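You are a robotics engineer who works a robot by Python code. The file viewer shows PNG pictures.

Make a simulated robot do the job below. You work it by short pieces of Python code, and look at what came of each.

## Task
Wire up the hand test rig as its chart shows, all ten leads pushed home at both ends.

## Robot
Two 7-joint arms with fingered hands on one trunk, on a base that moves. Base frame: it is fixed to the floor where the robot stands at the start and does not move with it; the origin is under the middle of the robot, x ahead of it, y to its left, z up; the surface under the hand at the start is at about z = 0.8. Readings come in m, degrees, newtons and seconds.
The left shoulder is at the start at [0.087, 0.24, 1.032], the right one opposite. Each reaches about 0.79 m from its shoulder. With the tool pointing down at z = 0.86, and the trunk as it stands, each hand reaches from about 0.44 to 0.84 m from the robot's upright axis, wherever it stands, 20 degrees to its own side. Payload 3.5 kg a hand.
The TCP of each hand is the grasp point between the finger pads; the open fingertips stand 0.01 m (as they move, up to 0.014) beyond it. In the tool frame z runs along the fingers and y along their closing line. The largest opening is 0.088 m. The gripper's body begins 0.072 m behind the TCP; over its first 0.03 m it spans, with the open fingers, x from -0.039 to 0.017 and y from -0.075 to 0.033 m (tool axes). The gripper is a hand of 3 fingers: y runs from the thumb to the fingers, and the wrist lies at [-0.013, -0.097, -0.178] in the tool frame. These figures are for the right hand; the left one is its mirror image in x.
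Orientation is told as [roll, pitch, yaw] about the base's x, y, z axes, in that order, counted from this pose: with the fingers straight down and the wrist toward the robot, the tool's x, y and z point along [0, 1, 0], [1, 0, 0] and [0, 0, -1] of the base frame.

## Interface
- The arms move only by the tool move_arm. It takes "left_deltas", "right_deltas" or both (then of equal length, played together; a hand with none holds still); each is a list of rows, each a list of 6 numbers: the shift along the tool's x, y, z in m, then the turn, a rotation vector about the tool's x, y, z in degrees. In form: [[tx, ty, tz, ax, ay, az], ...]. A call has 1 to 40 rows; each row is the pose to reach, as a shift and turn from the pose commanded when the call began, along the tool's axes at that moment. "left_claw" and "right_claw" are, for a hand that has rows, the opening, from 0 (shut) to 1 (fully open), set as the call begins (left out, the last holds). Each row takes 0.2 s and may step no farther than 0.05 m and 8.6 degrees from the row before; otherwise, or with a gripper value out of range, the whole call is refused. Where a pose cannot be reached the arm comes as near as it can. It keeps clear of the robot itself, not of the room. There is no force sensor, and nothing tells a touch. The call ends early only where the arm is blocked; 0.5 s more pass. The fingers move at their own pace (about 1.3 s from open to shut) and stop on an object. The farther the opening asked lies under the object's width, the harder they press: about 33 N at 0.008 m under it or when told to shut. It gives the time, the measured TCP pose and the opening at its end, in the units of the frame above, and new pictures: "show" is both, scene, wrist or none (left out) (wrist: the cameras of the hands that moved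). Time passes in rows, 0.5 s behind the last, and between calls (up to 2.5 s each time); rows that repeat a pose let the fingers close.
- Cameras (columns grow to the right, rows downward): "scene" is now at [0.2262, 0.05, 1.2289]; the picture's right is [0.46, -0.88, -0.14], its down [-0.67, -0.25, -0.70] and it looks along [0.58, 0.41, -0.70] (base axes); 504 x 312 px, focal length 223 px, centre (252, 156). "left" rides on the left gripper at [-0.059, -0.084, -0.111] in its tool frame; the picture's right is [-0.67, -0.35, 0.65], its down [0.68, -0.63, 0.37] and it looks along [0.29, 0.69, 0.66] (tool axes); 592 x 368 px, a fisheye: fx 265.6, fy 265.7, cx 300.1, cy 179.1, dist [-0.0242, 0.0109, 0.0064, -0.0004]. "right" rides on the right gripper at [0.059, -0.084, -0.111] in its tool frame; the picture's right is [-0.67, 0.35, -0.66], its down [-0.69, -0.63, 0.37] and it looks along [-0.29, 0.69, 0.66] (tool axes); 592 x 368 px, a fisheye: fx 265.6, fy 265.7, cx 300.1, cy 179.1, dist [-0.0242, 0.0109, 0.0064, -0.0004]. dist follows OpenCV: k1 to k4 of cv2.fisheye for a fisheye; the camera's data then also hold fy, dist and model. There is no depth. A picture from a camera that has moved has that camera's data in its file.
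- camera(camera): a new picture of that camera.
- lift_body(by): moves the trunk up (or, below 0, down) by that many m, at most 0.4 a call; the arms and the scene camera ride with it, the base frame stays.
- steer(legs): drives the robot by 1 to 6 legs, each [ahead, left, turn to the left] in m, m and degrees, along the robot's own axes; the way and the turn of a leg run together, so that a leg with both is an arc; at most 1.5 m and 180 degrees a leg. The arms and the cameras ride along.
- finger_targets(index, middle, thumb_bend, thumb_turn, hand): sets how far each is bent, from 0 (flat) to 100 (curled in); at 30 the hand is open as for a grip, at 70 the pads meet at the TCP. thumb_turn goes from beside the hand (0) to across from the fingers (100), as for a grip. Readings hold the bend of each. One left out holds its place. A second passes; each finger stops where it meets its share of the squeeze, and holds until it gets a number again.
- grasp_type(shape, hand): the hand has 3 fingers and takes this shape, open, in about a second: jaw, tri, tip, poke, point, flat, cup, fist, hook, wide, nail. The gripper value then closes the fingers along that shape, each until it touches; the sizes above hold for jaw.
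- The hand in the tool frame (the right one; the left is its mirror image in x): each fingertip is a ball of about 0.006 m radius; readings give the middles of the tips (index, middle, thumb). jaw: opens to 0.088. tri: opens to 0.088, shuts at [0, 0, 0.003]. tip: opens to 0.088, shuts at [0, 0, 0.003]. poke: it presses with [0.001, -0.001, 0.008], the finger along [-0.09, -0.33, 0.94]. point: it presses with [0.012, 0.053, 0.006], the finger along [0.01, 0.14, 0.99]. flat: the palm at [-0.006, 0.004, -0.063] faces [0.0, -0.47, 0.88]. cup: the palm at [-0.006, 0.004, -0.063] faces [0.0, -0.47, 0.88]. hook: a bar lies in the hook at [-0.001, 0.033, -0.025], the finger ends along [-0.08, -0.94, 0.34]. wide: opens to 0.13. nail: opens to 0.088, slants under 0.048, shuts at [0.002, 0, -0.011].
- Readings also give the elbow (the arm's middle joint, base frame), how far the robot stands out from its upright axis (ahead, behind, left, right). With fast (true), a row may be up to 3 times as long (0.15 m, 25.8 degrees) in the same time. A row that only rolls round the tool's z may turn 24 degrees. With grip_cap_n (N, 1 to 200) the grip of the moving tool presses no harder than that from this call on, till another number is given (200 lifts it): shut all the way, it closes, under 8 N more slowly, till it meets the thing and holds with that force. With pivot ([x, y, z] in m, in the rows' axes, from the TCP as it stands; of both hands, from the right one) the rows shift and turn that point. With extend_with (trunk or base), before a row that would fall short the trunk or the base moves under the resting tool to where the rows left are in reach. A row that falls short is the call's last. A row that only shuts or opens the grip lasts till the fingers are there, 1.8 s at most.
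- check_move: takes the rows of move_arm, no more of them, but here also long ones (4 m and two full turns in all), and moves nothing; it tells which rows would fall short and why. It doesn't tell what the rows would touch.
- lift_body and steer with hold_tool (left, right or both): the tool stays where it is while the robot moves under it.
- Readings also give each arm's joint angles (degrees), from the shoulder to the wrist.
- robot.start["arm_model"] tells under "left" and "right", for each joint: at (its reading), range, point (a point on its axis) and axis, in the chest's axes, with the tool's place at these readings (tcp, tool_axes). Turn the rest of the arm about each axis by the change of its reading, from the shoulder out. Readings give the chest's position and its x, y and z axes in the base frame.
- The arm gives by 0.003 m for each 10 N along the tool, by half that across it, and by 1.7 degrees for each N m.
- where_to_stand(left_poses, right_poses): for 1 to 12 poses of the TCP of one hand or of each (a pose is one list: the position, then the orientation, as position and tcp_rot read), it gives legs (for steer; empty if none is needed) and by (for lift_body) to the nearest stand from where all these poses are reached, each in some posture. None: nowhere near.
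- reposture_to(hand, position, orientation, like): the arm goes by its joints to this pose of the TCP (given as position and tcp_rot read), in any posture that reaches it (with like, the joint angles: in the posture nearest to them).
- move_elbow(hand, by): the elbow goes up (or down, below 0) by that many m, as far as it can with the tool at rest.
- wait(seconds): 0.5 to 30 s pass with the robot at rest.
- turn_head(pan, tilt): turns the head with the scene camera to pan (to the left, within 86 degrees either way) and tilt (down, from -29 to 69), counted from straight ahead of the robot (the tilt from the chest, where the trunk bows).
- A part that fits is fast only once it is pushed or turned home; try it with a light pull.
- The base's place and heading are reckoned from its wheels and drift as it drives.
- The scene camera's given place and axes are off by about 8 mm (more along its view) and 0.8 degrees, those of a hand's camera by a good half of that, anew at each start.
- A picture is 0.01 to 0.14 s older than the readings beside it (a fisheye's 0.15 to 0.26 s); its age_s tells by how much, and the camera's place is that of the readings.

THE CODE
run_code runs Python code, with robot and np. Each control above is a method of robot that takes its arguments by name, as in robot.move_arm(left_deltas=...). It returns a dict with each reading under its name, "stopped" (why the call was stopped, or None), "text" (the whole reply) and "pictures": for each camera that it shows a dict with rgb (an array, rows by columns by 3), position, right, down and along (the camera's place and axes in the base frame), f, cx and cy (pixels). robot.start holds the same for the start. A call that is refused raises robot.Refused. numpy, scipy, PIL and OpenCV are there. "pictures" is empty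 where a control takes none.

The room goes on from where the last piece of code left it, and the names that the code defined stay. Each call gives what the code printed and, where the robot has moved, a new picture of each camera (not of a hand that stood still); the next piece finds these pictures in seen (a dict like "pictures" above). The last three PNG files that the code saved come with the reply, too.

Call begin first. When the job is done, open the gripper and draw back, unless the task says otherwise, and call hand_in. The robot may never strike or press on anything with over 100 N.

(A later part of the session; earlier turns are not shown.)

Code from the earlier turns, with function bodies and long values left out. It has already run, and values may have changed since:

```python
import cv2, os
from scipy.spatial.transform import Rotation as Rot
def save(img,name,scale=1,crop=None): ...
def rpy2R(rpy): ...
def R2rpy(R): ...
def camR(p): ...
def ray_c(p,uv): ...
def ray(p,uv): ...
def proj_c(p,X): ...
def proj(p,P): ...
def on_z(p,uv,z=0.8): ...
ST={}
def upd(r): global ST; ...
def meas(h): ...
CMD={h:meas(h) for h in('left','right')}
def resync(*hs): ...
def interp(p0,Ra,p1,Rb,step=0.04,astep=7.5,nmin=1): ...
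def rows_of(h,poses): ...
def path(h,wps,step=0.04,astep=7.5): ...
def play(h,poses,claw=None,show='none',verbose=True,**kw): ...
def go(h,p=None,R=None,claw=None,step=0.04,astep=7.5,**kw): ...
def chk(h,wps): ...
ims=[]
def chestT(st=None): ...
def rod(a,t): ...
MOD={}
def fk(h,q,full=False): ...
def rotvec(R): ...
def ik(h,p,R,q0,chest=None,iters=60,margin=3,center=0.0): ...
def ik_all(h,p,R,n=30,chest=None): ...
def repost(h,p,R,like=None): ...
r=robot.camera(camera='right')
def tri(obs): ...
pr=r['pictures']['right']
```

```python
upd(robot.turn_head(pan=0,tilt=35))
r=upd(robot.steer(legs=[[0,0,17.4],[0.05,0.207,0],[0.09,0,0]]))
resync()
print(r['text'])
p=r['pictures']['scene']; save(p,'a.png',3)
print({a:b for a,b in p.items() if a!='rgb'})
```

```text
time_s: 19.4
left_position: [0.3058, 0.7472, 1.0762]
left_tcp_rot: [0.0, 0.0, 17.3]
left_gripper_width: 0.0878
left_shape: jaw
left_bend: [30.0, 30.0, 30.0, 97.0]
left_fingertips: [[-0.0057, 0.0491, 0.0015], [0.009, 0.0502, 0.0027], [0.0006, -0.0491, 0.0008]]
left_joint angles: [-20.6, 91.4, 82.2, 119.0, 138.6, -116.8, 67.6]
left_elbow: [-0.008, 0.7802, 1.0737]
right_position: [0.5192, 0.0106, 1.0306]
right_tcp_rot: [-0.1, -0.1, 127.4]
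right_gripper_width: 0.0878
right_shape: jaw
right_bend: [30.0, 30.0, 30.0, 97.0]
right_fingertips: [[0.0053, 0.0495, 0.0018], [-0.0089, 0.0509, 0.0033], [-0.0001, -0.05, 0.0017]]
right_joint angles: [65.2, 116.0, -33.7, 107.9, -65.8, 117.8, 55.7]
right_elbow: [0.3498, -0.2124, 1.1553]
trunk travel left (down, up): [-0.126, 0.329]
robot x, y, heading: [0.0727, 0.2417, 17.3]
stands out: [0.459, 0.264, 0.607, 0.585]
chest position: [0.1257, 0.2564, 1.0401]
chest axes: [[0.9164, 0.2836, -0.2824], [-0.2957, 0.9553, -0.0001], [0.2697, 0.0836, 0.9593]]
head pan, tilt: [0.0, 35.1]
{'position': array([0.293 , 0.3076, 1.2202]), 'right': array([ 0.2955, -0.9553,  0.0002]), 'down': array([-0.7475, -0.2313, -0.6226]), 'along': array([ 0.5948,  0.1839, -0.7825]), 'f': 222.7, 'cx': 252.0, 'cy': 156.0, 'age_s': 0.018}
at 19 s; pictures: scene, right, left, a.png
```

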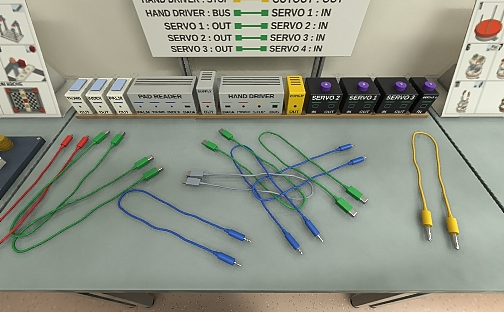

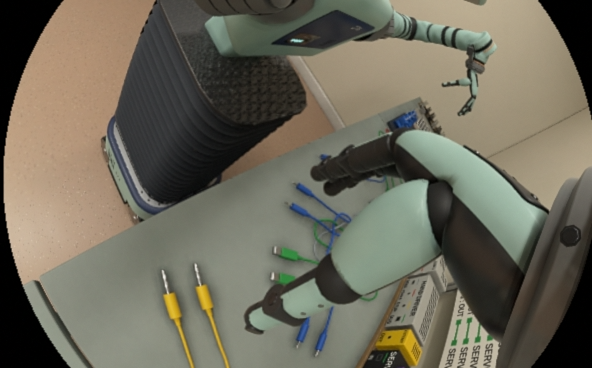

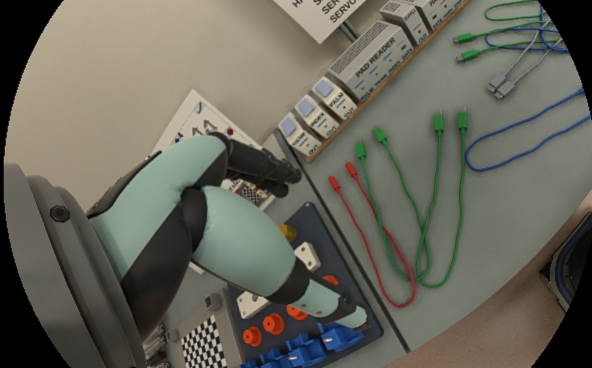

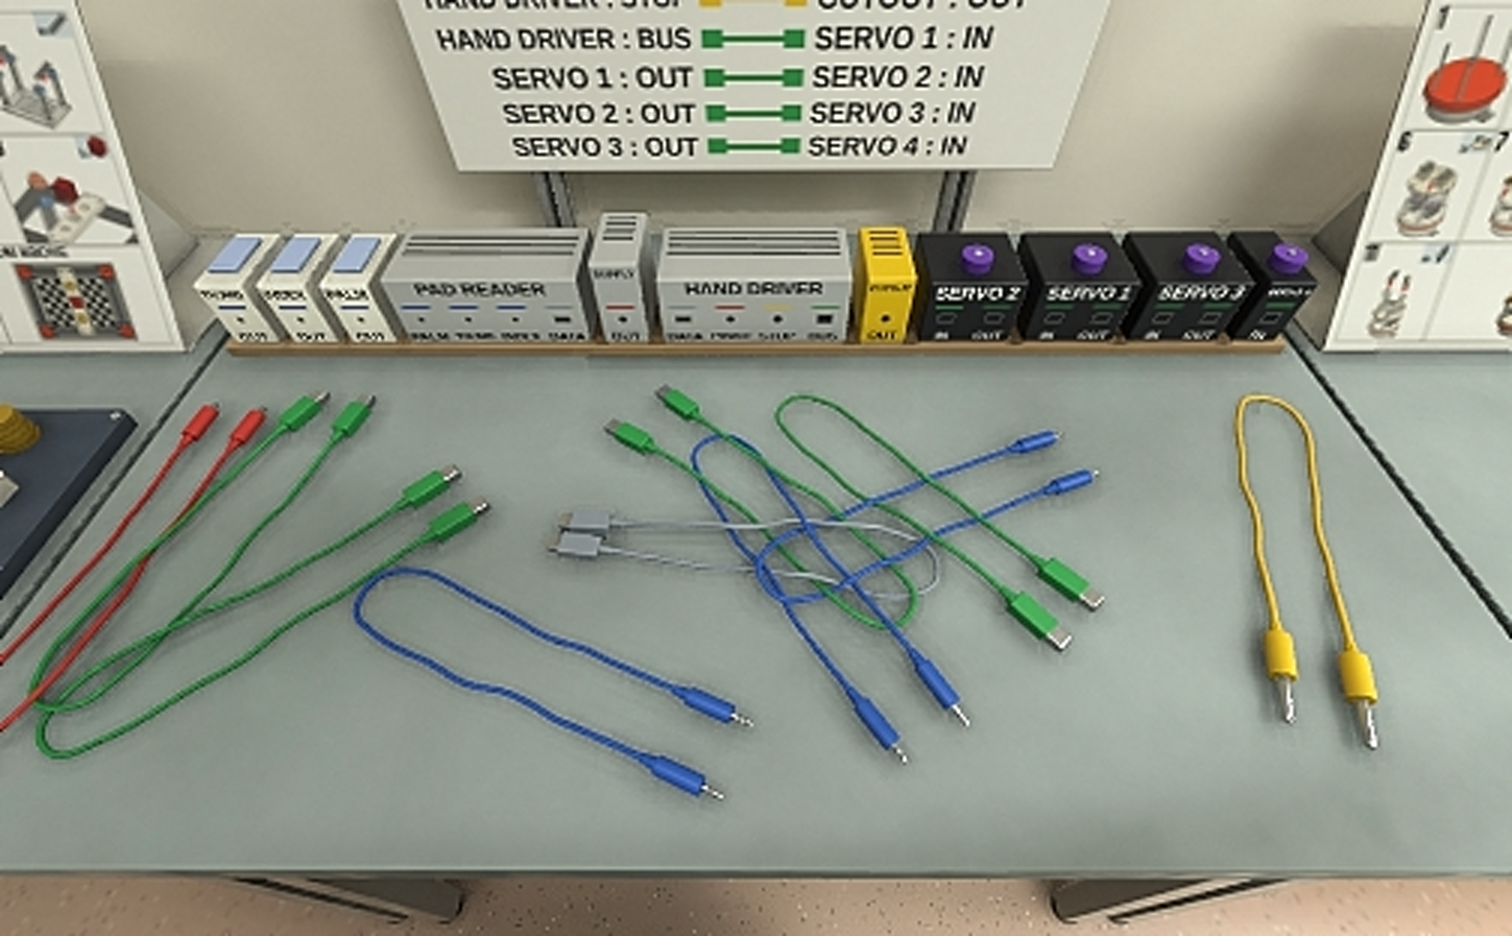

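```python
def Rz(a): return Rot.from_euler('z',a,degrees=True).as_matrix()
def Ry(a): return Rot.from_euler('y',a,degrees=True).as_matrix()
def Rx(a): return Rot.from_euler('x',a,degrees=True).as_matrix()
WB=dict(R=Rz(-17.3),t=np.array([0,-0.207,0.]))   # p_W = R p_B + t
def toW(p): return WB['R']@np.array(p,float)+WB['t']
def toB(p): return WB['R'].T@(np.array(p,float)-WB['t'])
def meas(h): return toW(ST[h+'_position']), WB['R']@rpy2R(ST[h+'_tcp_rot'])
def chestT(st=None):
    st=st or ST
    return toW(st['chest position']), WB['R']@np.array(st['chest axes'],float).T
def baseW():
    x,y,a=ST['robot x, y, heading']; p=toW([x,y,0]); return np.array([p[0],p[1],a+np.degrees(np.arctan2(WB['R'][1,0],WB['R'][0,0]))])
def picW(p,name=None):
    q=dict(p); q['position']=toW(p['position'])
    for k in('right','down','along'): q[k]=WB['R']@p[k]
    q['name']=name
    return q
def repost(h,p,R,like=None):
    p=np.array(p,float)
    a=dict(hand=h,position=list(map(float,toB(p))),orientation=list(map(float,R2rpy(WB['R'].T@R))))
    if like is not None: a['like']=list(map(float,like))
    r=upd(robot.reposture_to(**a)); 
    pm,Rm=meas(h)
    if r['stopped'] or np.linalg.norm(pm-p)>0.01: print('!!',r['text']); resync(h)
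    else: CMD[h]=(np.array(p,float),R)
    print(h,pm,R2rpy(Rm).round(1),ST[h+'_joint angles'],toW(ST[h+'_elbow']))
    return r
resync()
def ortho(p,origin,eu,ev,w,hh,res,interp=cv2.INTER_CUBIC):
    U,V=np.meshgrid(np.arange(w)*res,np.arange(hh)*res)
    P=np.array(origin)+U.reshape(-1,1)*np.array(eu)+V.reshape(-1,1)*np.array(ev)
    uv=proj(p,P); back=((P-p['position'])@p['along'])<0.005; uv[back]=-100
    uv=uv.reshape(hh,w,2).astype(np.float32)
    return cv2.remap(p['rgb'],uv[...,0],uv[...,1],interp)
def top(p,X0,X1,Y0,Y1,res=0.001,z=0.803,grid=0.05):
    w=int(round((Y1-Y0)/res)); hh=int(round((X1-X0)/res))
    im=ortho(p,[X1,Y1,z],[0,-1,0],[-1,0,0],w,hh,res).copy()
    if grid:
        for x in np.arange(np.ceil(X0/grid-1e-6)*grid,X1,grid):
            v=int(round((X1-x)/res)); cv2.line(im,(0,v),(8,v),(255,255,255),1); cv2.putText(im,'%.2f'%x,(10,v+4),0,0.4,(255,255,255),1,cv2.LINE_AA)
            for y in np.arange(np.ceil(Y0/grid-1e-6)*grid,Y1,grid): cv2.circle(im,(int(round((Y1-y)/res)),v),1,(255,255,255),-1)
        for y in np.arange(np.ceil(Y0/grid-1e-6)*grid,Y1,grid):
            u=int(round((Y1-y)/res)); cv2.line(im,(u,hh-8),(u,hh),(255,255,255),1); cv2.putText(im,'%.2f'%y,(u-15,hh-10),0,0.4,(255,255,255),1,cv2.LINE_AA)
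    return im
P0=picW(p)
save(top(P0,0.40,0.88,-0.55,0.55,0.00075),'a.png')
print(baseW(),meas('left')[0],meas('right')[0],chestT())
# nominal camera mounts from the pictures
MOUNT={}
for h in('left','right'):
    q=robot.start['pictures'][h]; pt=np.array(robot.start[h+'_position']); Rt=rpy2R(robot.start[h+'_tcp_rot'])
    MOUNT[h]=(Rt.T@(q['position']-pt),Rt.T@camR(q)); print(h,MOUNT[h])
```

```text
[0.1413 0.0021 0.    ] [0.5142 0.4155 1.0762] [ 0.4989 -0.3513  1.0306] (array([0.1963, 0.0004, 1.0401]), array([[ 0.9593,  0.0018,  0.2824],
       [-0.0017,  1.    , -0.0004],
       [-0.2824, -0.0001,  0.9593]]))
left (array([-0.0592, -0.0836, -0.1116]), array([[-0.6696,  0.6869,  0.2824],
       [-0.351 , -0.6278,  0.6948],
       [ 0.6545,  0.3661,  0.6614]]))
right (array([ 0.0582, -0.085 , -0.1112]), array([[-0.6694, -0.6852, -0.2872],
       [ 0.347 , -0.6302,  0.6947],
       [-0.6569,  0.3653,  0.6595]]))
at 19 s; pictures: a.png
```

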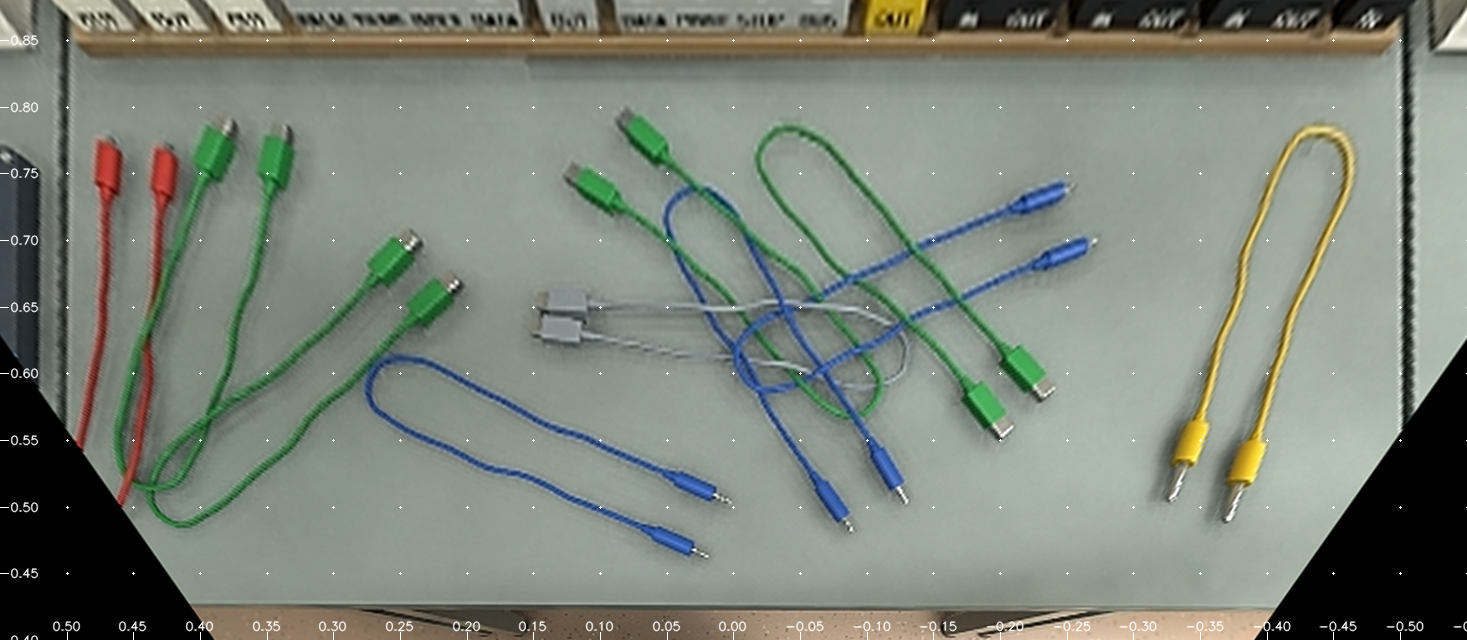

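```python
print('right');
for q,el in ik_all('right',[0.60,-0.12,0.95],rpy2R([0,0,90]),n=20): print('    ',q.round(0),el.round(2))
print('left')
for q,el in ik_all('left',[0.60,0.12,0.95],rpy2R([0,0,-90]),n=20): print('    ',q.round(0),el.round(2))
print(ST['left_joint angles'],ST['right_joint angles'])
```

```text
right
     [  66.   36.   -7.  113. -145.  141.  106.] [ 0.5  -0.36  0.9 ]
     [ 80.  66. -39. 114. 137. -92.   3.] [ 0.47 -0.45  1.03]
     [-49. 143.  74. 105. 160. -60. -35.] [ 0.42 -0.42  1.18]
     [110.  78. -80. 115. -71.  66. 126.] [ 0.45 -0.45  1.13]
     [-42. 144.  65. 105. -45.  57. 110.] [ 0.41 -0.41  1.19]
     [157. -16. 143. 114.  44. 128.  -8.] [ 0.42 -0.02  1.2 ]
     [ 86.  70. -48. 114. -91.  84. 129.] [ 0.47 -0.45  1.05]
left
     [  69.   52.  -20.  113.  137. -114.   17.] [0.49 0.41 0.96]
     [157. -15. 143. 114.  43. 128.  -8.] [0.42 0.02 1.2 ]
     [-39. 144.  61. 105. -42.  56. 107.] [0.41 0.41 1.2 ]
     [ 89.  73. -53. 114. -86.  80. 129.] [0.46 0.45 1.07]
     [ 155.  -18.  140.  114.  -39. -134.  -92.] [0.42 0.01 1.19]
     [120.  79. -93. 115. -63.  60. 122.] [0.44 0.44 1.16]
     [-49. 142.  73. 105. 160. -59. -36.] [0.42 0.42 1.18]
[-20.6, 91.4, 82.2, 119.0, 138.6, -116.8, 67.6] [65.2, 116.0, -33.7, 107.9, -65.8, 117.8, 55.7]
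at 19 s; pictures: none, as the robot has not moved
```

```python
go('right',[0.58,-0.07,0.98],rpy2R([0,0,110]))
go('left',[0.60,0.10,0.98],rpy2R([0,0,-60]))
print(ST['left_joint angles'],ST['right_joint angles'])
PICS=[]
def snap(c):
    r=robot.camera(camera=c); p=picW(r['pictures'][c],c)
    if 'time_s' in r: upd(r)
    p['tcp']={h:meas(h) for h in('left','right')}; p['id']=len(PICS); p['w']={h:ST[h+'_gripper_width'] for h in('left','right')}
    PICS.append(p); return p
def claw(h,v,n=1,**kw): return play(h,[CMD[h]]*n,claw=v,**kw)
a=snap('left'); b=snap('right')
claw('right',0.12)
print(ST['right_fingertips'],ST['right_bend'])
c=snap('left'); d=snap('right')
save(np.vstack([np.hstack([a['rgb'],b['rgb']]),np.hstack([c['rgb'],d['rgb']])]),'a.png',1.4)
print(robot.camera(camera='left').keys())
```

```text
right at [ 0.5816 -0.0691  0.9798] [0.0, 0.0, 127.4] err mm [ 1.6  0.9 -0.2] 0.1 w 0.0878
left at [0.6012 0.0989 0.9837] [-0.2, -0.1, -42.9] err mm [ 1.2 -1.1  3.7] 0.3 w 0.0878
[-33.7, 141.0, 67.2, 115.4, 136.3, -46.9, 10.6] [91.0, 57.3, -44.1, 108.2, -91.5, 98.8, 114.0]
right at [ 0.5805 -0.0706  0.9799] [0.0, -0.1, 127.4] err mm [ 0.5 -0.6 -0.1] 0.14 w 0.0091
[[0.005, 0.0116, 0.0025], [-0.0086, 0.011, 0.0034], [-0.0001, -0.012, 0.0032]] [65.0, 65.0, 66.0, 100.0]
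dict_keys(['stopped', 'text', 'taken', 'pictures'])
at 27 s; pictures: scene, right, left, a.png
```

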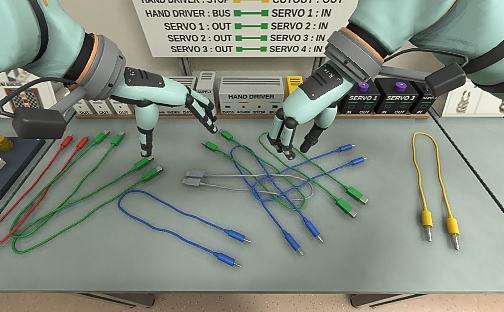

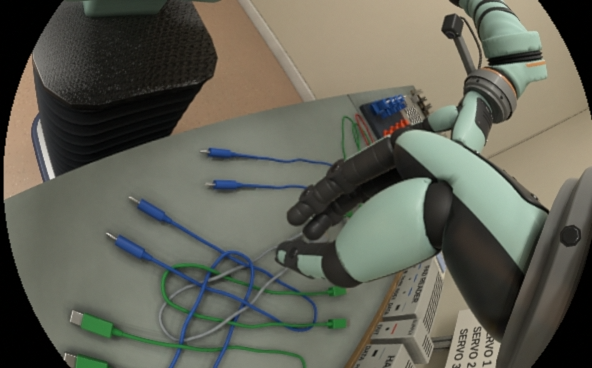

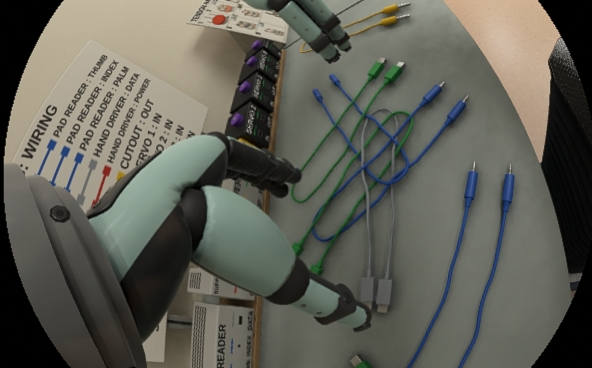

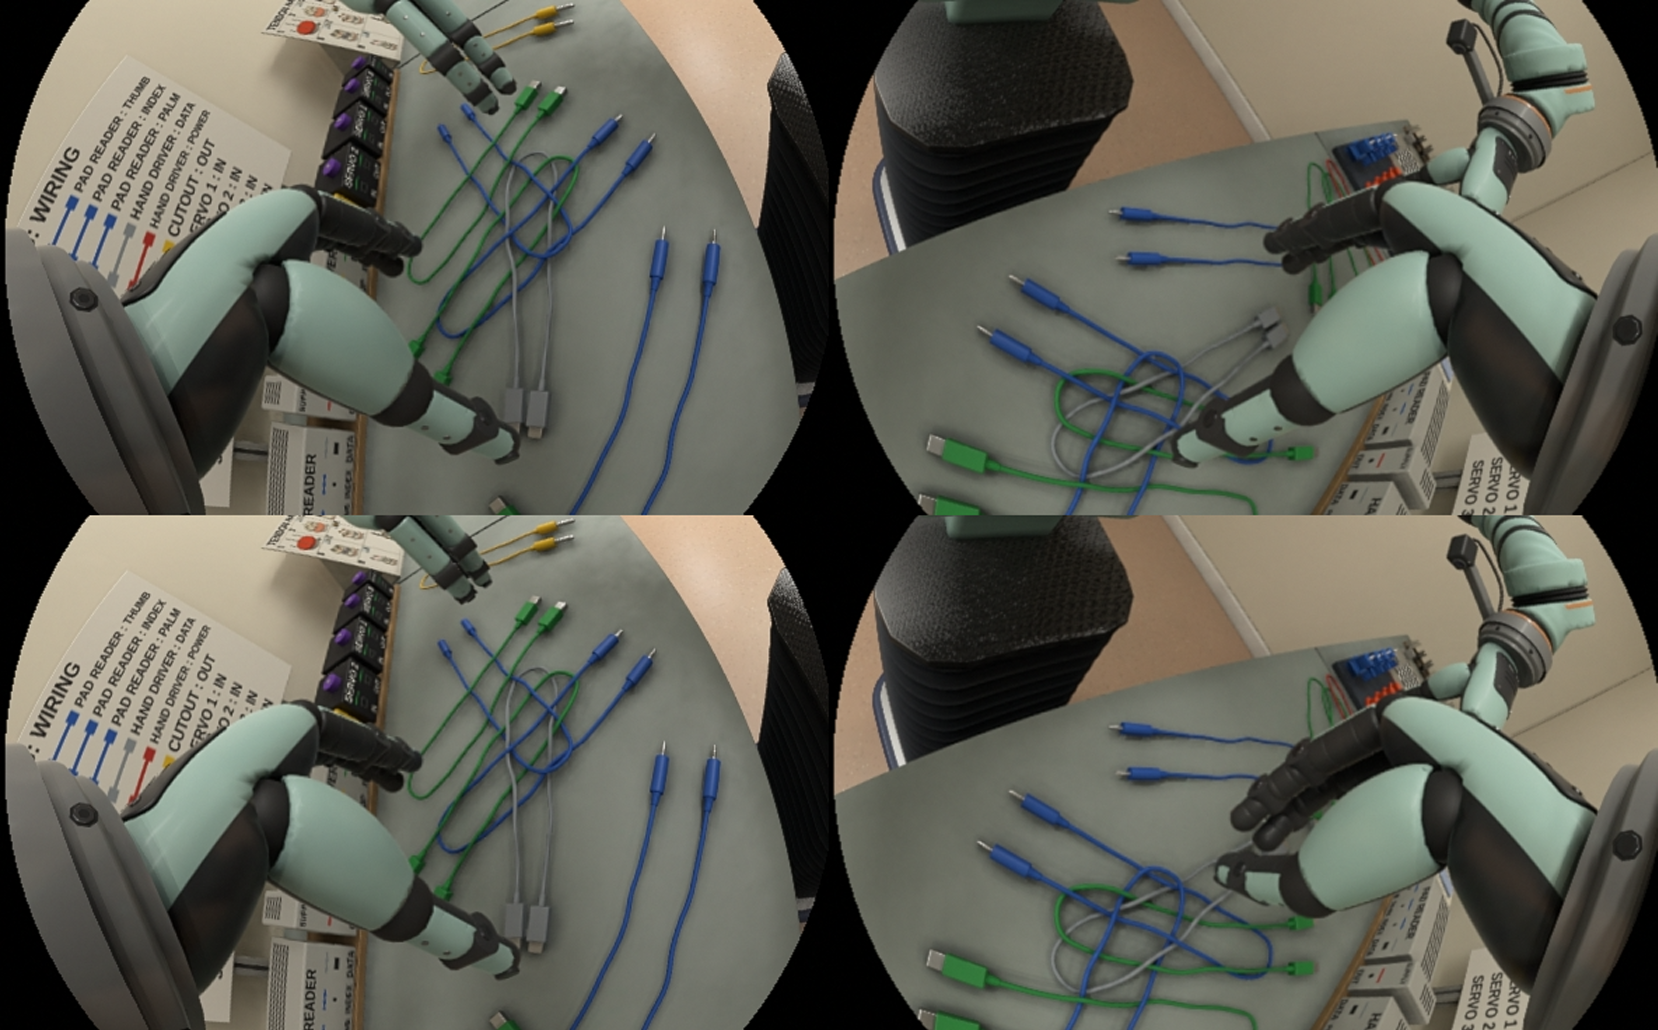

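```python
go('right',[0.58,-0.2,1.02],rpy2R([0,0,100]),claw=1)
go('left',[0.62,0.25,1.0],rpy2R([0,-20,-20]))
print(ST['left_joint angles'])
for q,el in ik_all('right',[0.62,-0.25,1.0],rpy2R([0,-20,20]),n=20): print('    ',q.round(0),el.round(2))
for q,el in ik_all('right',[0.78,-0.25,0.88],rpy2R([0,-35,0]),n=20): print('  b  ',q.round(0),el.round(2))
for q,el in ik_all('right',[0.78,-0.05,0.88],rpy2R([0,-35,0]),n=20): print('  c  ',q.round(0),el.round(2))
```

```text
right at [ 0.5814 -0.2004  1.0189] [0.1, -0.2, 117.1] err mm [ 1.4 -0.4 -1.1] 0.3 w 0.0821
left at [0.6182 0.2489 1.0002] [-0.3, -20.0, -2.9] err mm [-1.8 -1.1  0.2] 0.41 w 0.0878
[-20.7, 107.6, 54.2, 134.5, 87.4, -51.3, 62.9]
     [146. -17. 117. 140.  79. 126.  28.] [ 0.45 -0.03  1.17]
     [ -19.  109.   51.  134. -120.   50. -143.] [ 0.28 -0.52  1.13]
     [ 31.  99.   8. 137.  90. -64.  64.] [ 0.3  -0.53  1.08]
     [  29.  137.   -9.  136. -117.   18. -115.] [ 0.26 -0.45  1.24]
     [-10. 109.  43. 134.  87. -50.  64.] [ 0.28 -0.52  1.13]
     [ 28. 142.  -9. 136.  63. -13.  83.] [ 0.25 -0.44  1.26]
     [  13.  108.   21.  135. -120.   52. -144.] [ 0.29 -0.53  1.12]
     [ 137.  -20.  107.  140.   -1. -138.  -50.] [ 0.46 -0.03  1.13]
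  b   [ 122.   73. -128.  118.   18.  -64.  144.] [ 0.46 -0.44  1.15]
  b   [-61. 144.  58. 109.  21. -58. 138.] [ 0.43 -0.43  1.13]
  b   [131. -20. 140. 117.  15. -75. -87.] [ 0.48 -0.03  1.09]
  b   [ 40.  16.   7. 116.  28. -80.  33.] [ 0.39 -0.3   0.77]
  b   [ 42.  49. -17. 116.  30. -74.  68.] [ 0.4  -0.44  0.86]
  b   [ 133.   66. -144.  117.  161.   64.  -57.] [ 0.47 -0.4   1.19]
  c   [ 60.  22. -35. 107.  17. -97.  82.] [ 0.48 -0.29  0.84]
  c   [  84.   42.  -68.  108.  155.   99. -124.] [ 0.53 -0.34  0.97]
at 31 s; pictures: scene, right, left
```

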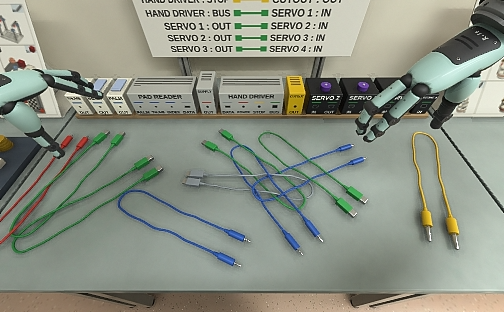

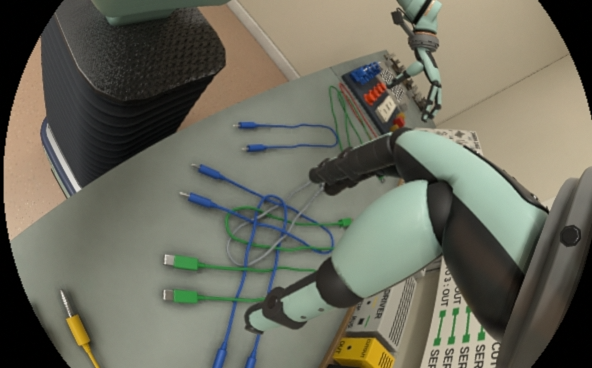

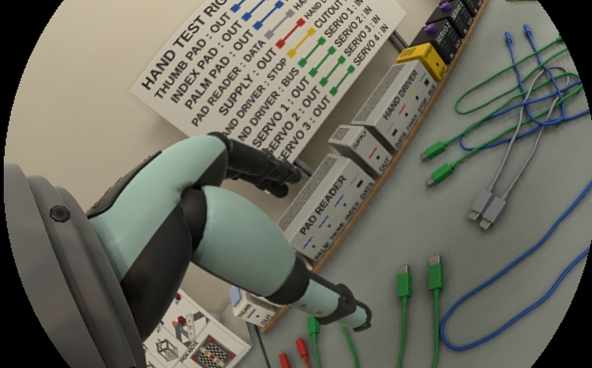

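```python
def sgo(h,p=None,R=None,claw=None,step=0.04,astep=7.5,wps=None,verbose=False,**kw):
    poses=path(h,wps or [(p,R)],step,astep)
    rows=rows_of(h,poses)
    sub=rows if len(rows)<=40 else [rows[i] for i in np.unique(np.linspace(0,len(rows)-1,40).astype(int))]
    t=robot.check_move(**{h+'_deltas':sub})['text']
    if not t.startswith('every row'):
        print('NOT REACHABLE',h,t.split('\n')[0]); raise RuntimeError('unreachable')
    r=play(h,poses,claw=claw,verbose=verbose,**kw)
    if r['stopped']: raise RuntimeError('stopped')
    el=toW(ST[h+'_elbow'])
    if el[2]<0.97: print('low elbow',h,el)
    return r
def shape(h,s): upd(robot.grasp_type(shape=s,hand=h))
def wait(s): return upd(robot.wait(seconds=s))
def status():
    for h in('left','right'):
        p,R=meas(h); print(h,p,R2rpy(R).round(1),'cmderr',((p-CMD[h][0])*1e3).round(1),'w',ST[h+'_gripper_width'],ST[h+'_shape'],'q',ST[h+'_joint angles'],'elb',toW(ST[h+'_elbow']).round(3))
    print('base',baseW(),'chest',chestT()[0],'t',ST['time_s'])
shape('left','fist')
sgo('left',[0.72,0.30,0.95],rpy2R([0,-25,0])); status()
sgo('left',[0.77,0.30,0.88],rpy2R([0,-25,0])); wait(0.5); status()
a=snap('left'); save(a,'a.png',2.5)
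```

```text
left [0.7189 0.2976 0.9506] [  0.1 -25.1  -0.1] cmderr [-1.1 -2.4  0.6] w 0.0 fist q [-32.9, 124.5, 46.1, 121.5, 50.5, -48.5, 104.0] elb [0.342 0.482 1.167]
right [ 0.5778 -0.198   1.0205] [ 0.  -0.1 99.8] cmderr [-2.2  2.   0.5] w 0.0821 jaw q [84.1, 80.1, -35.0, 109.0, -82.9, 105.4, 104.6] elb [ 0.424 -0.482  1.075]
base [0.1411 0.0022 0.    ] chest [0.1987 0.0011 1.0383] t 36.3
left [0.7695 0.2996 0.8797] [ -0.  -25.   -0.1] cmderr [-0.5 -0.4 -0.3] w 0.0 fist q [-49.9, 136.9, 48.1, 108.1, 30.6, -40.8, 121.3] elb [0.402 0.448 1.157]
right [ 0.5784 -0.1982  1.02  ] [ 0.1 -0.1 99.8] cmderr [-1.6  1.8 -0. ] w 0.0821 jaw q [84.1, 80.1, -35.0, 109.0, -82.9, 105.4, 104.6] elb [ 0.424 -0.482  1.075]
base [0.1411 0.0022 0.    ] chest [0.1981 0.0009 1.0381] t 38.9
at 40 s; pictures: scene, left, a.png
```

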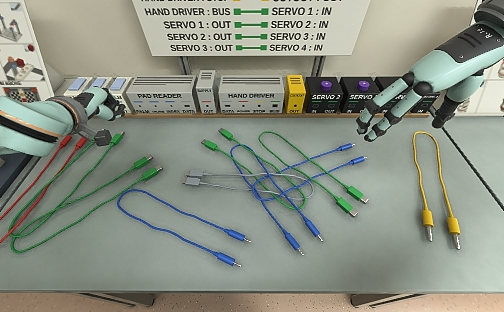

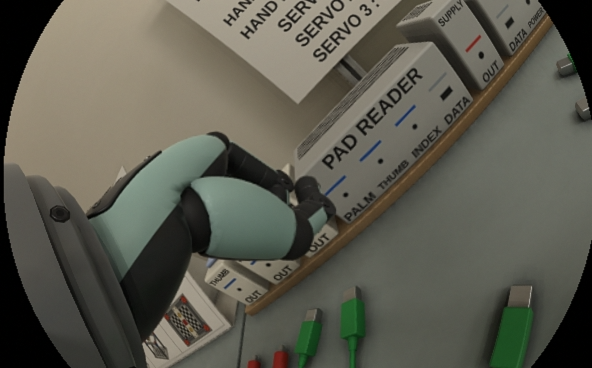

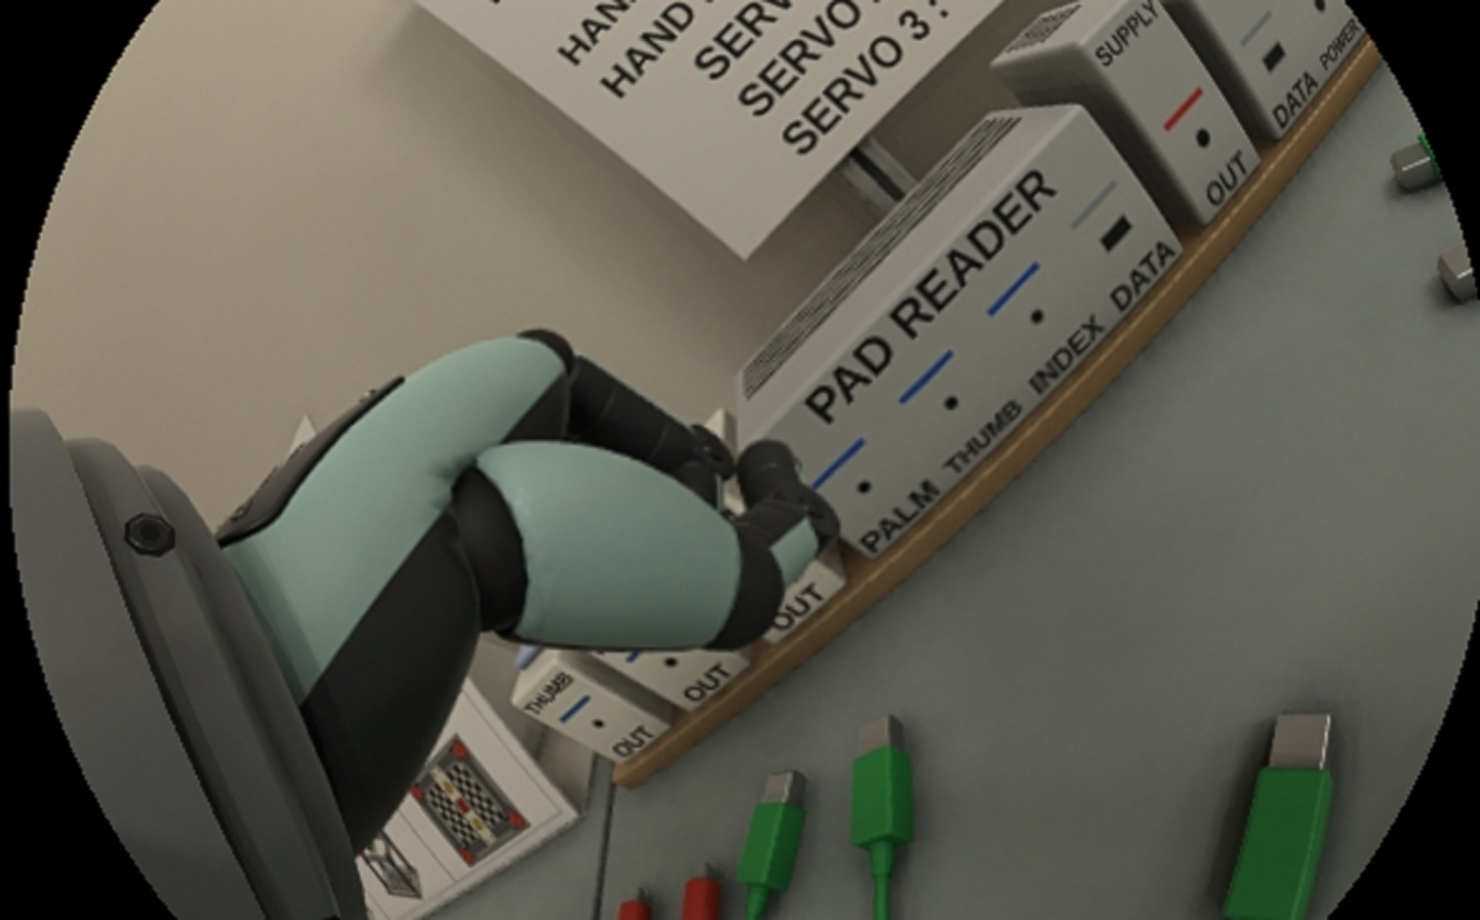

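```python
CALL=[a]
for p_,rpy in [([0.76,0.40,0.885],[0,-30,15]),([0.75,0.47,0.89],[0,-30,5]),([0.76,0.36,0.885],[0,-25,-25]),([0.76,0.28,0.88],[0,-20,-45]),
               ([0.77,0.22,0.88],[0,-35,-5]),([0.77,0.14,0.88],[0,-35,-10]),([0.77,0.06,0.88],[0,-30,-15]),([0.75,0.10,0.90],[0,-10,-50]),([0.74,0.20,0.93],[20,-20,-20]),([0.74,0.22,0.92],[-20,-25,10])]:
    try:
        sgo('left',p_,rpy2R(rpy)); wait(0.6); CALL.append(snap('left')); print(CALL[-1]['id'],toW(ST['left_elbow']))
    except RuntimeError as e: print(e)
def mosaic(ims,nc,scale=1):
    ims=[i['rgb'] if isinstance(i,dict) else i for i in ims]
    H=max(i.shape[0] for i in ims); W=max(i.shape[1] for i in ims)
    ims=[np.pad(i,((0,H-i.shape[0]),(0,W-i.shape[1]),(0,0))) for i in ims]
    while len(ims)%nc: ims.append(np.zeros_like(ims[0]))
    m=np.vstack([np.hstack(ims[i:i+nc]) for i in range(0,len(ims),nc)])
    return m if scale==1 else cv2.resize(m,None,fx=scale,fy=scale,interpolation=cv2.INTER_CUBIC)
save(mosaic(CALL,3),'a.png')
for q in CALL:
    pt,Rt=q['tcp']['left']; print(Rt.T@(q['position']-pt), np.degrees(rotvec(MOUNT['left'][1].T@Rt.T@camR(q))).round(2))
```

```text
5 [0.3723 0.4791 1.1439]
6 [0.3253 0.5045 1.1348]
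7 [0.3571 0.4944 1.1267]
8 [0.4065 0.4565 1.1394]
9 [0.4354 0.432  1.1308]
NOT REACHABLE left left hand would fall short: row 2 (row 2: joint 1, 2 at its end (1 is at the shoulder); short by 0.041 m and 2.0 degrees; another posture of the arm reaches the last pose; with extend_with the robot looks for a place from which the rows are in reach)
unreachable
NOT REACHABLE left left hand would fall short: row 2, 3, 4 (row 2: joint 1, 2 at its end (1 is at the shoulder); short by 0.041 m and 3.0 degrees; another posture of the arm reaches the last pose; with extend_with the robot looks for a place from which the rows are in reach)
unreachable
NOT REACHABLE left left hand would fall short: row 6, 7 (row 6: joint 1, 2 at its end (1 is at the shoulder); short by 0.017 m and 7.0 degrees; another posture of the arm reaches the last pose; with extend_with the robot looks for a place from which the rows are in reach)
unreachable
10 [0.4205 0.4091 1.1894]
11 [0.3942 0.4591 1.1538]
[-0.0588 -0.0842 -0.1112] [-0.17 -0.06 -0.03]
[-0.0577 -0.084  -0.1104] [-0.04 -0.08 -0.11]
[-0.0575 -0.0836 -0.1105] [-0.1  -0.16 -0.12]
[-0.0609 -0.0832 -0.1108] [-0.17 -0.15 -0.14]
[-0.0586 -0.0833 -0.112 ] [-0.14  0.04 -0.09]
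[-0.0583 -0.0847 -0.1098] [-0.1  -0.12 -0.06]
[-0.0589 -0.0842 -0.1101] [-0.11 -0.07 -0.12]
[-0.0589 -0.0867 -0.1112] [-0.15 -0.15  0.01]
at 66 s; pictures: scene, left, a.png
```

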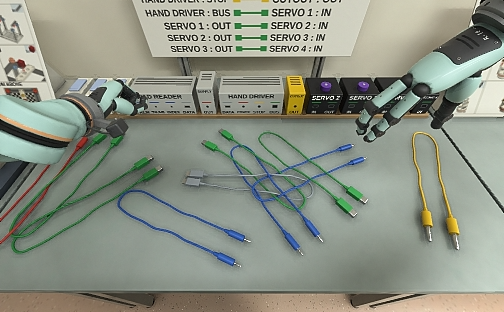

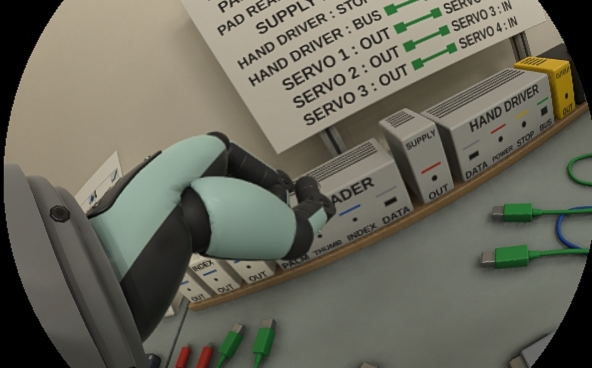

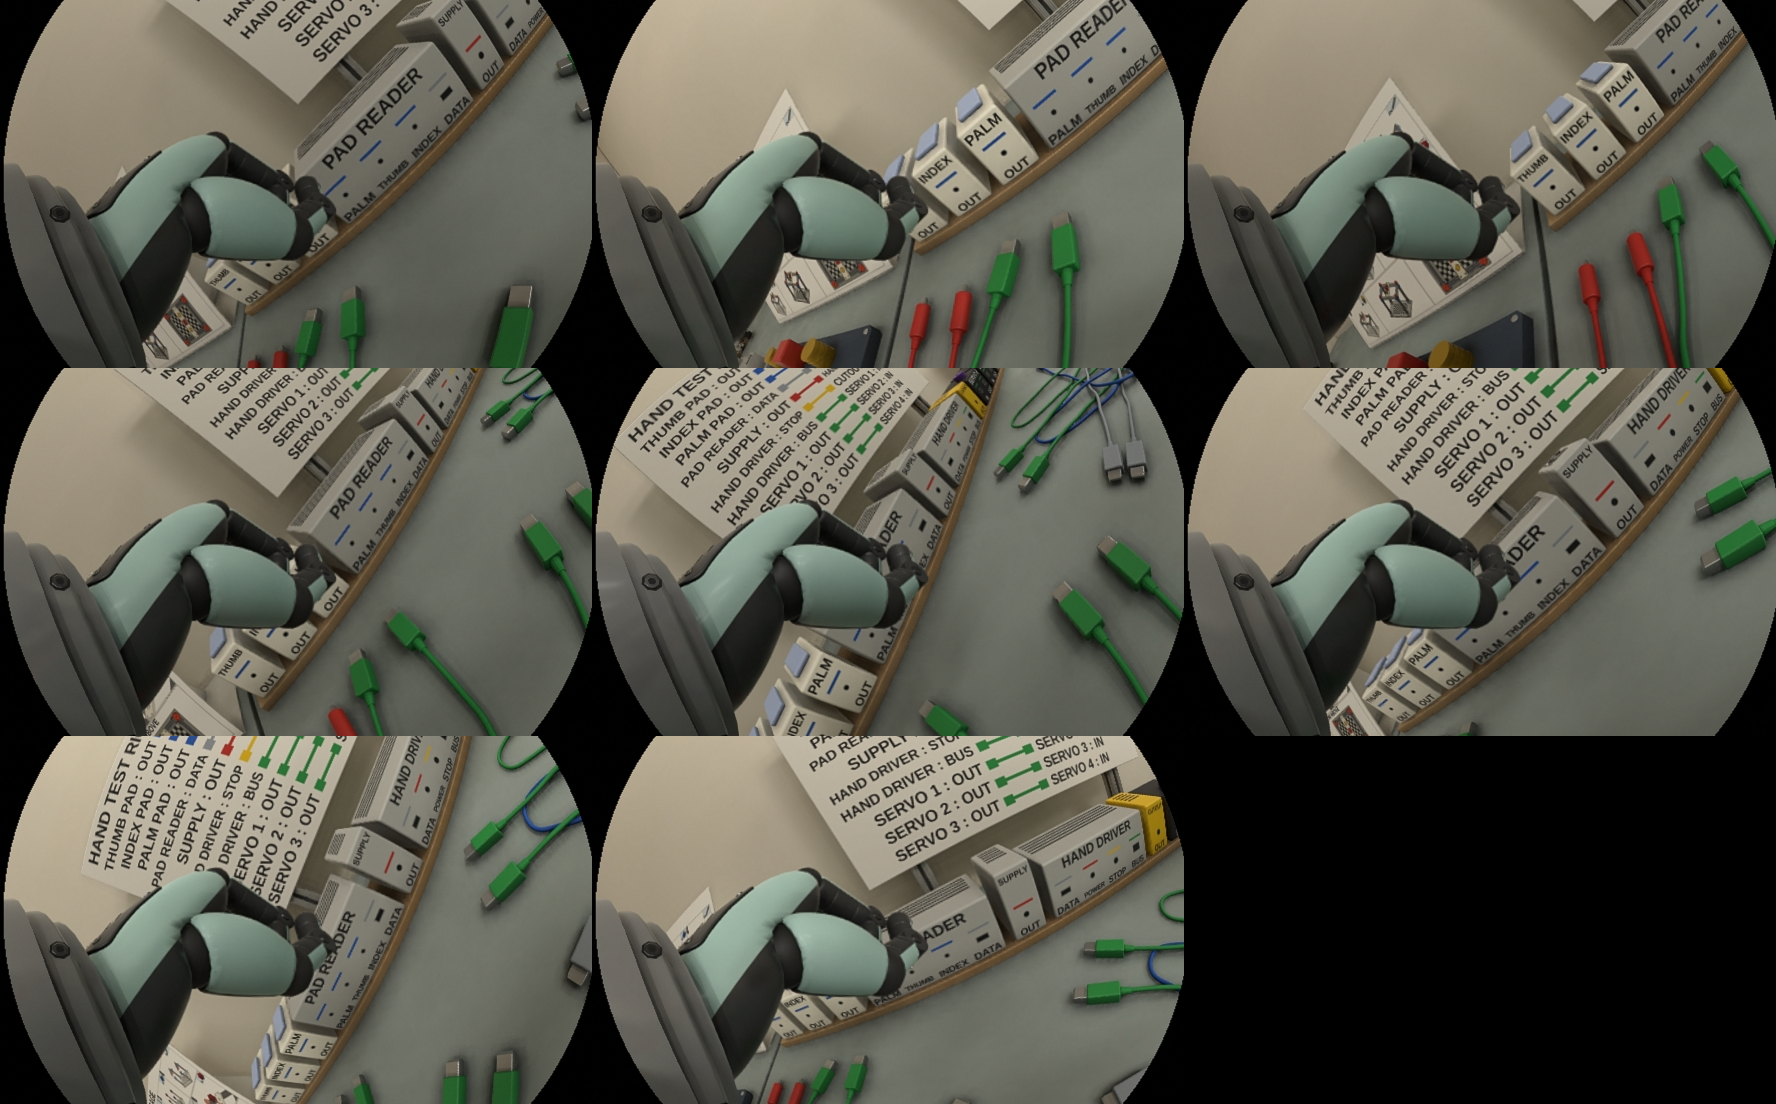

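```python
print(tri([(CALL[0],(346,195)),(CALL[1],(1050-592,117)),(CALL[2],(1679-1184,76)),(CALL[3],(353,549-368)),(CALL[5],(1494-1184,628-368))]))
print(tri([(CALL[0],(481,55)),(CALL[3],(431,429-368)),(CALL[5],(1613-1184,503-368)),(CALL[6],(404,867-736)),(CALL[7],(1026-592,914-736))]))
def face(p,Y0,Y1,Z0=0.80,Z1=0.92,X=0.85,res=0.0005):
    return ortho(p,[X,Y1,Z1],[0,-1,0],[0,0,-1],int(round((Y1-Y0)/res)),int(round((Z1-Z0)/res)),res)
save(mosaic([face(q,-0.1,0.5,0.805,0.90) for q in CALL],1),'a.png')
```

```text
(array([0.8671, 0.2856, 0.8233]), [array([ 7.5, -4.2]), array([ 6.4, -2.3]), array([-6.9,  3.1]), array([ 0.9, -2.4]), array([-7.7,  5.7])])
(array([0.8446, 0.1087, 0.8353]), [array([1.5, 2.3]), array([-1.1, -0.6]), array([ 2.2, -2. ]), array([-2.9, -0.7]), array([-0.3,  2.3])])
at 66 s; pictures: a.png
```

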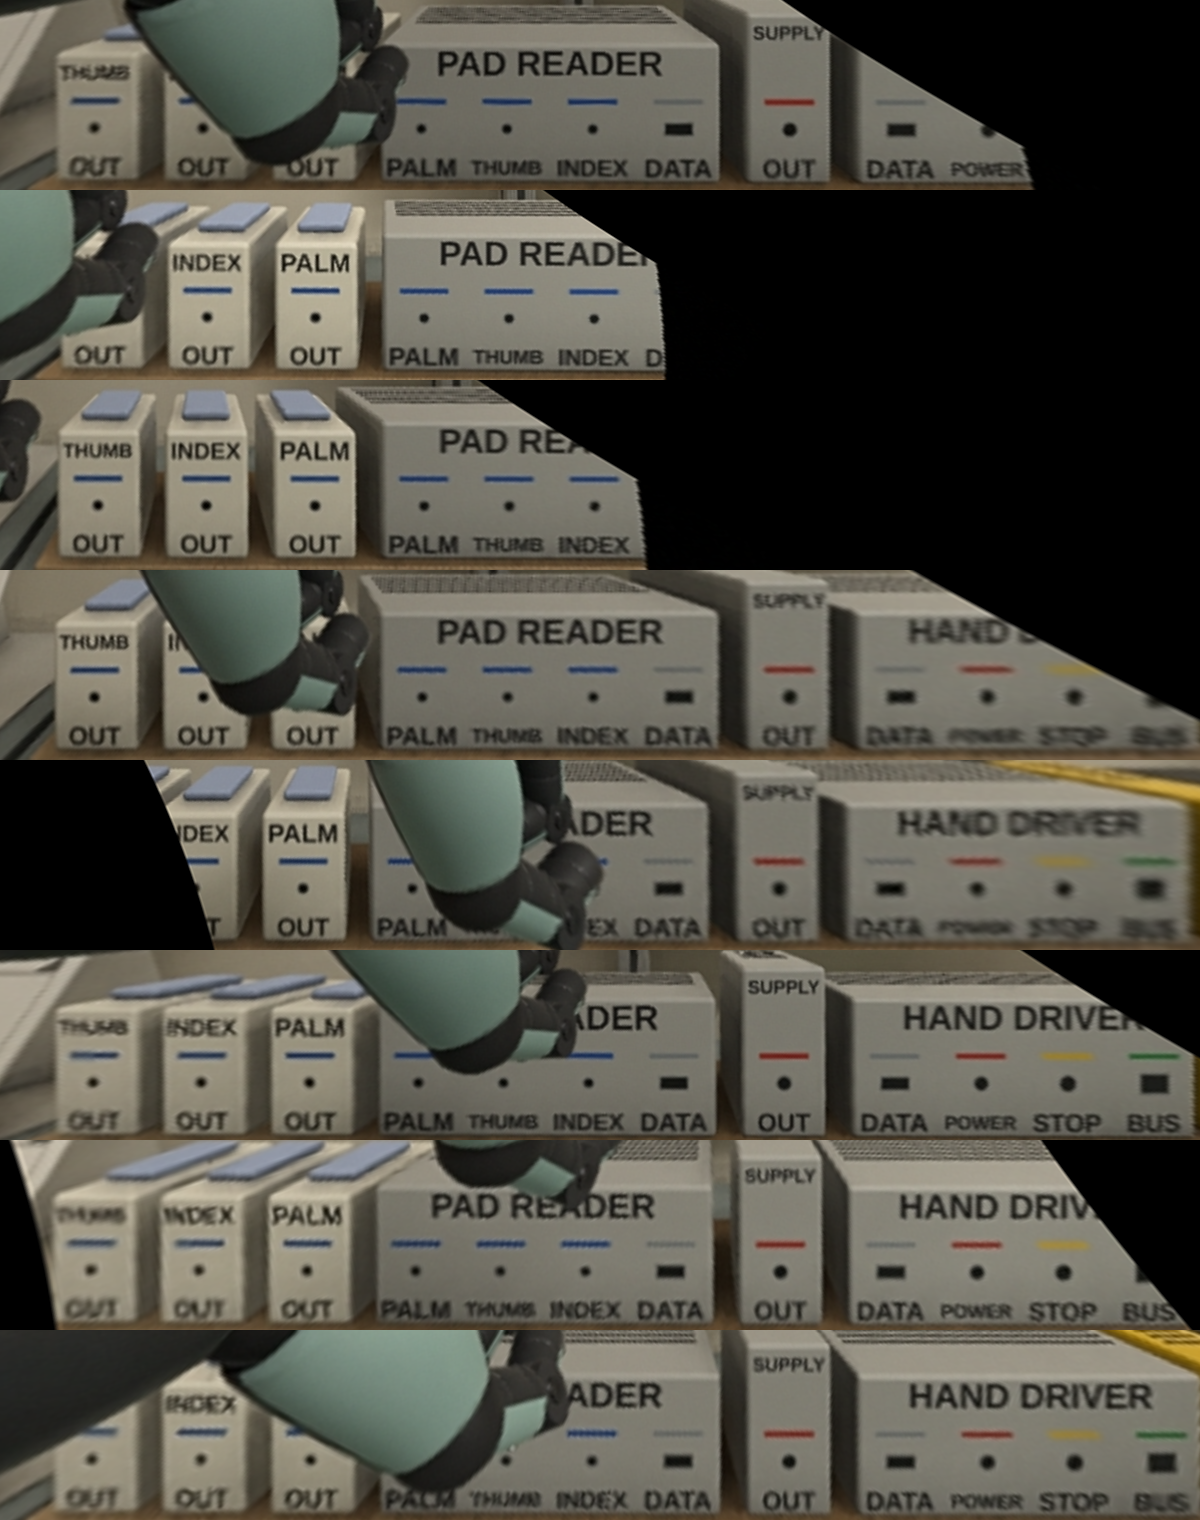

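```python
def ik_el(h,p,R,q0,zel=1.08,chest=None,iters=80,margin=3):
    # IK with the elbow held at a given height
    c,C=chest or chestT(); pl=C.T@(np.array(p)-c); Rl=C.T@R
    q=np.array(q0,float); lo=MOD[h]['rng'][:,0]+margin; hi=MOD[h]['rng'][:,1]-margin
    for it in range(iters):
        pp,RR,A,P=fk(h,q,True)
        e=np.r_[pl-pp,0.2*rotvec(Rl@RR.T),0.15*(zel-(c+C@P[3])[2])]
        Je=np.zeros(7); Je[:3]=np.cross(A[:3],P[3]-P[:3])@C[2]
        J=np.vstack([np.cross(A,pp-P).T,0.2*A.T,0.15*Je])
        if it>iters-15: J=J[:6]; e=e[:6]
        if np.linalg.norm(e)<2e-4: break
        dq=np.degrees(J.T@np.linalg.solve(J@J.T+2e-5*np.eye(len(e)),e))
        m=np.abs(dq).max()
        if m>20: dq*=20/m
        q=np.clip(q+dq,lo,hi)
    pp,RR,A,P=fk(h,q,True)
    return q,np.linalg.norm(np.r_[pl-pp,0.2*rotvec(Rl@RR.T)]),c+C@P[3]
def posture(h,p,R,fam,zel=1.08,chest=None):
    best=None
    for q5 in (-120,-40,40,120):
        for q7 in (-100,0,100):
            q,e,el=ik_el(h,p,R,[90,70,-70,110,q5,(-70 if fam=='A' else 70),q7],zel,chest)
            if e<1e-3 and (q[5]<0)==(fam=='A') and q[0]>20 and q[1]>5:
                return q
    return None
sgo('left',[0.62,0.25,1.0],rpy2R([0,-15,-20]))
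for h,s in(('left',1),('right',-1)):
    p_=[0.64,0.25*s,1.0]; R_=rpy2R([0,-15,-25*s]); q=posture(h,p_,R_,'A'); print(q)
    if h=='right': shape('right','fist')
    repost(h,p_,R_,q)
status()
```

```text
[ 45.642   96.8147  -6.3022 128.6662 101.4235 -65.281   50.4928]
left [0.6408 0.2507 1.001 ] [  0.2 -15.1 -24.9] [46.6, 98.6, -7.3, 129.7, 101.0, -63.8, 51.4] [0.3239 0.5238 1.0889]
[ 50.9842  96.6465 -11.099  129.197  100.9636 -65.9362  52.1363]
right [ 0.6398 -0.2495  1.0001] [  0.  -15.2  25. ] [49.7, 99.9, -10.3, 129.6, 101.8, -62.5, 51.0] [ 0.321  -0.5232  1.0927]
left [0.6396 0.2493 1.0001] [ -0.  -15.1 -25. ] cmderr [-0.4 -0.7  0.1] w 0.0 fist q [47.3, 98.9, -7.4, 129.5, 102.0, -64.1, 51.3] elb [0.324 0.524 1.089]
right [ 0.6398 -0.2495  1.0001] [  0.  -15.2  25. ] cmderr [-0.2  0.5  0.1] w 0.0803 fist q [49.7, 99.9, -10.3, 129.6, 101.8, -62.5, 51.0] elb [ 0.321 -0.523  1.093]
base [0.1411 0.0022 0.    ] chest [0.1979 0.     1.0362] t 78.7
at 79 s; pictures: scene, right, left
```

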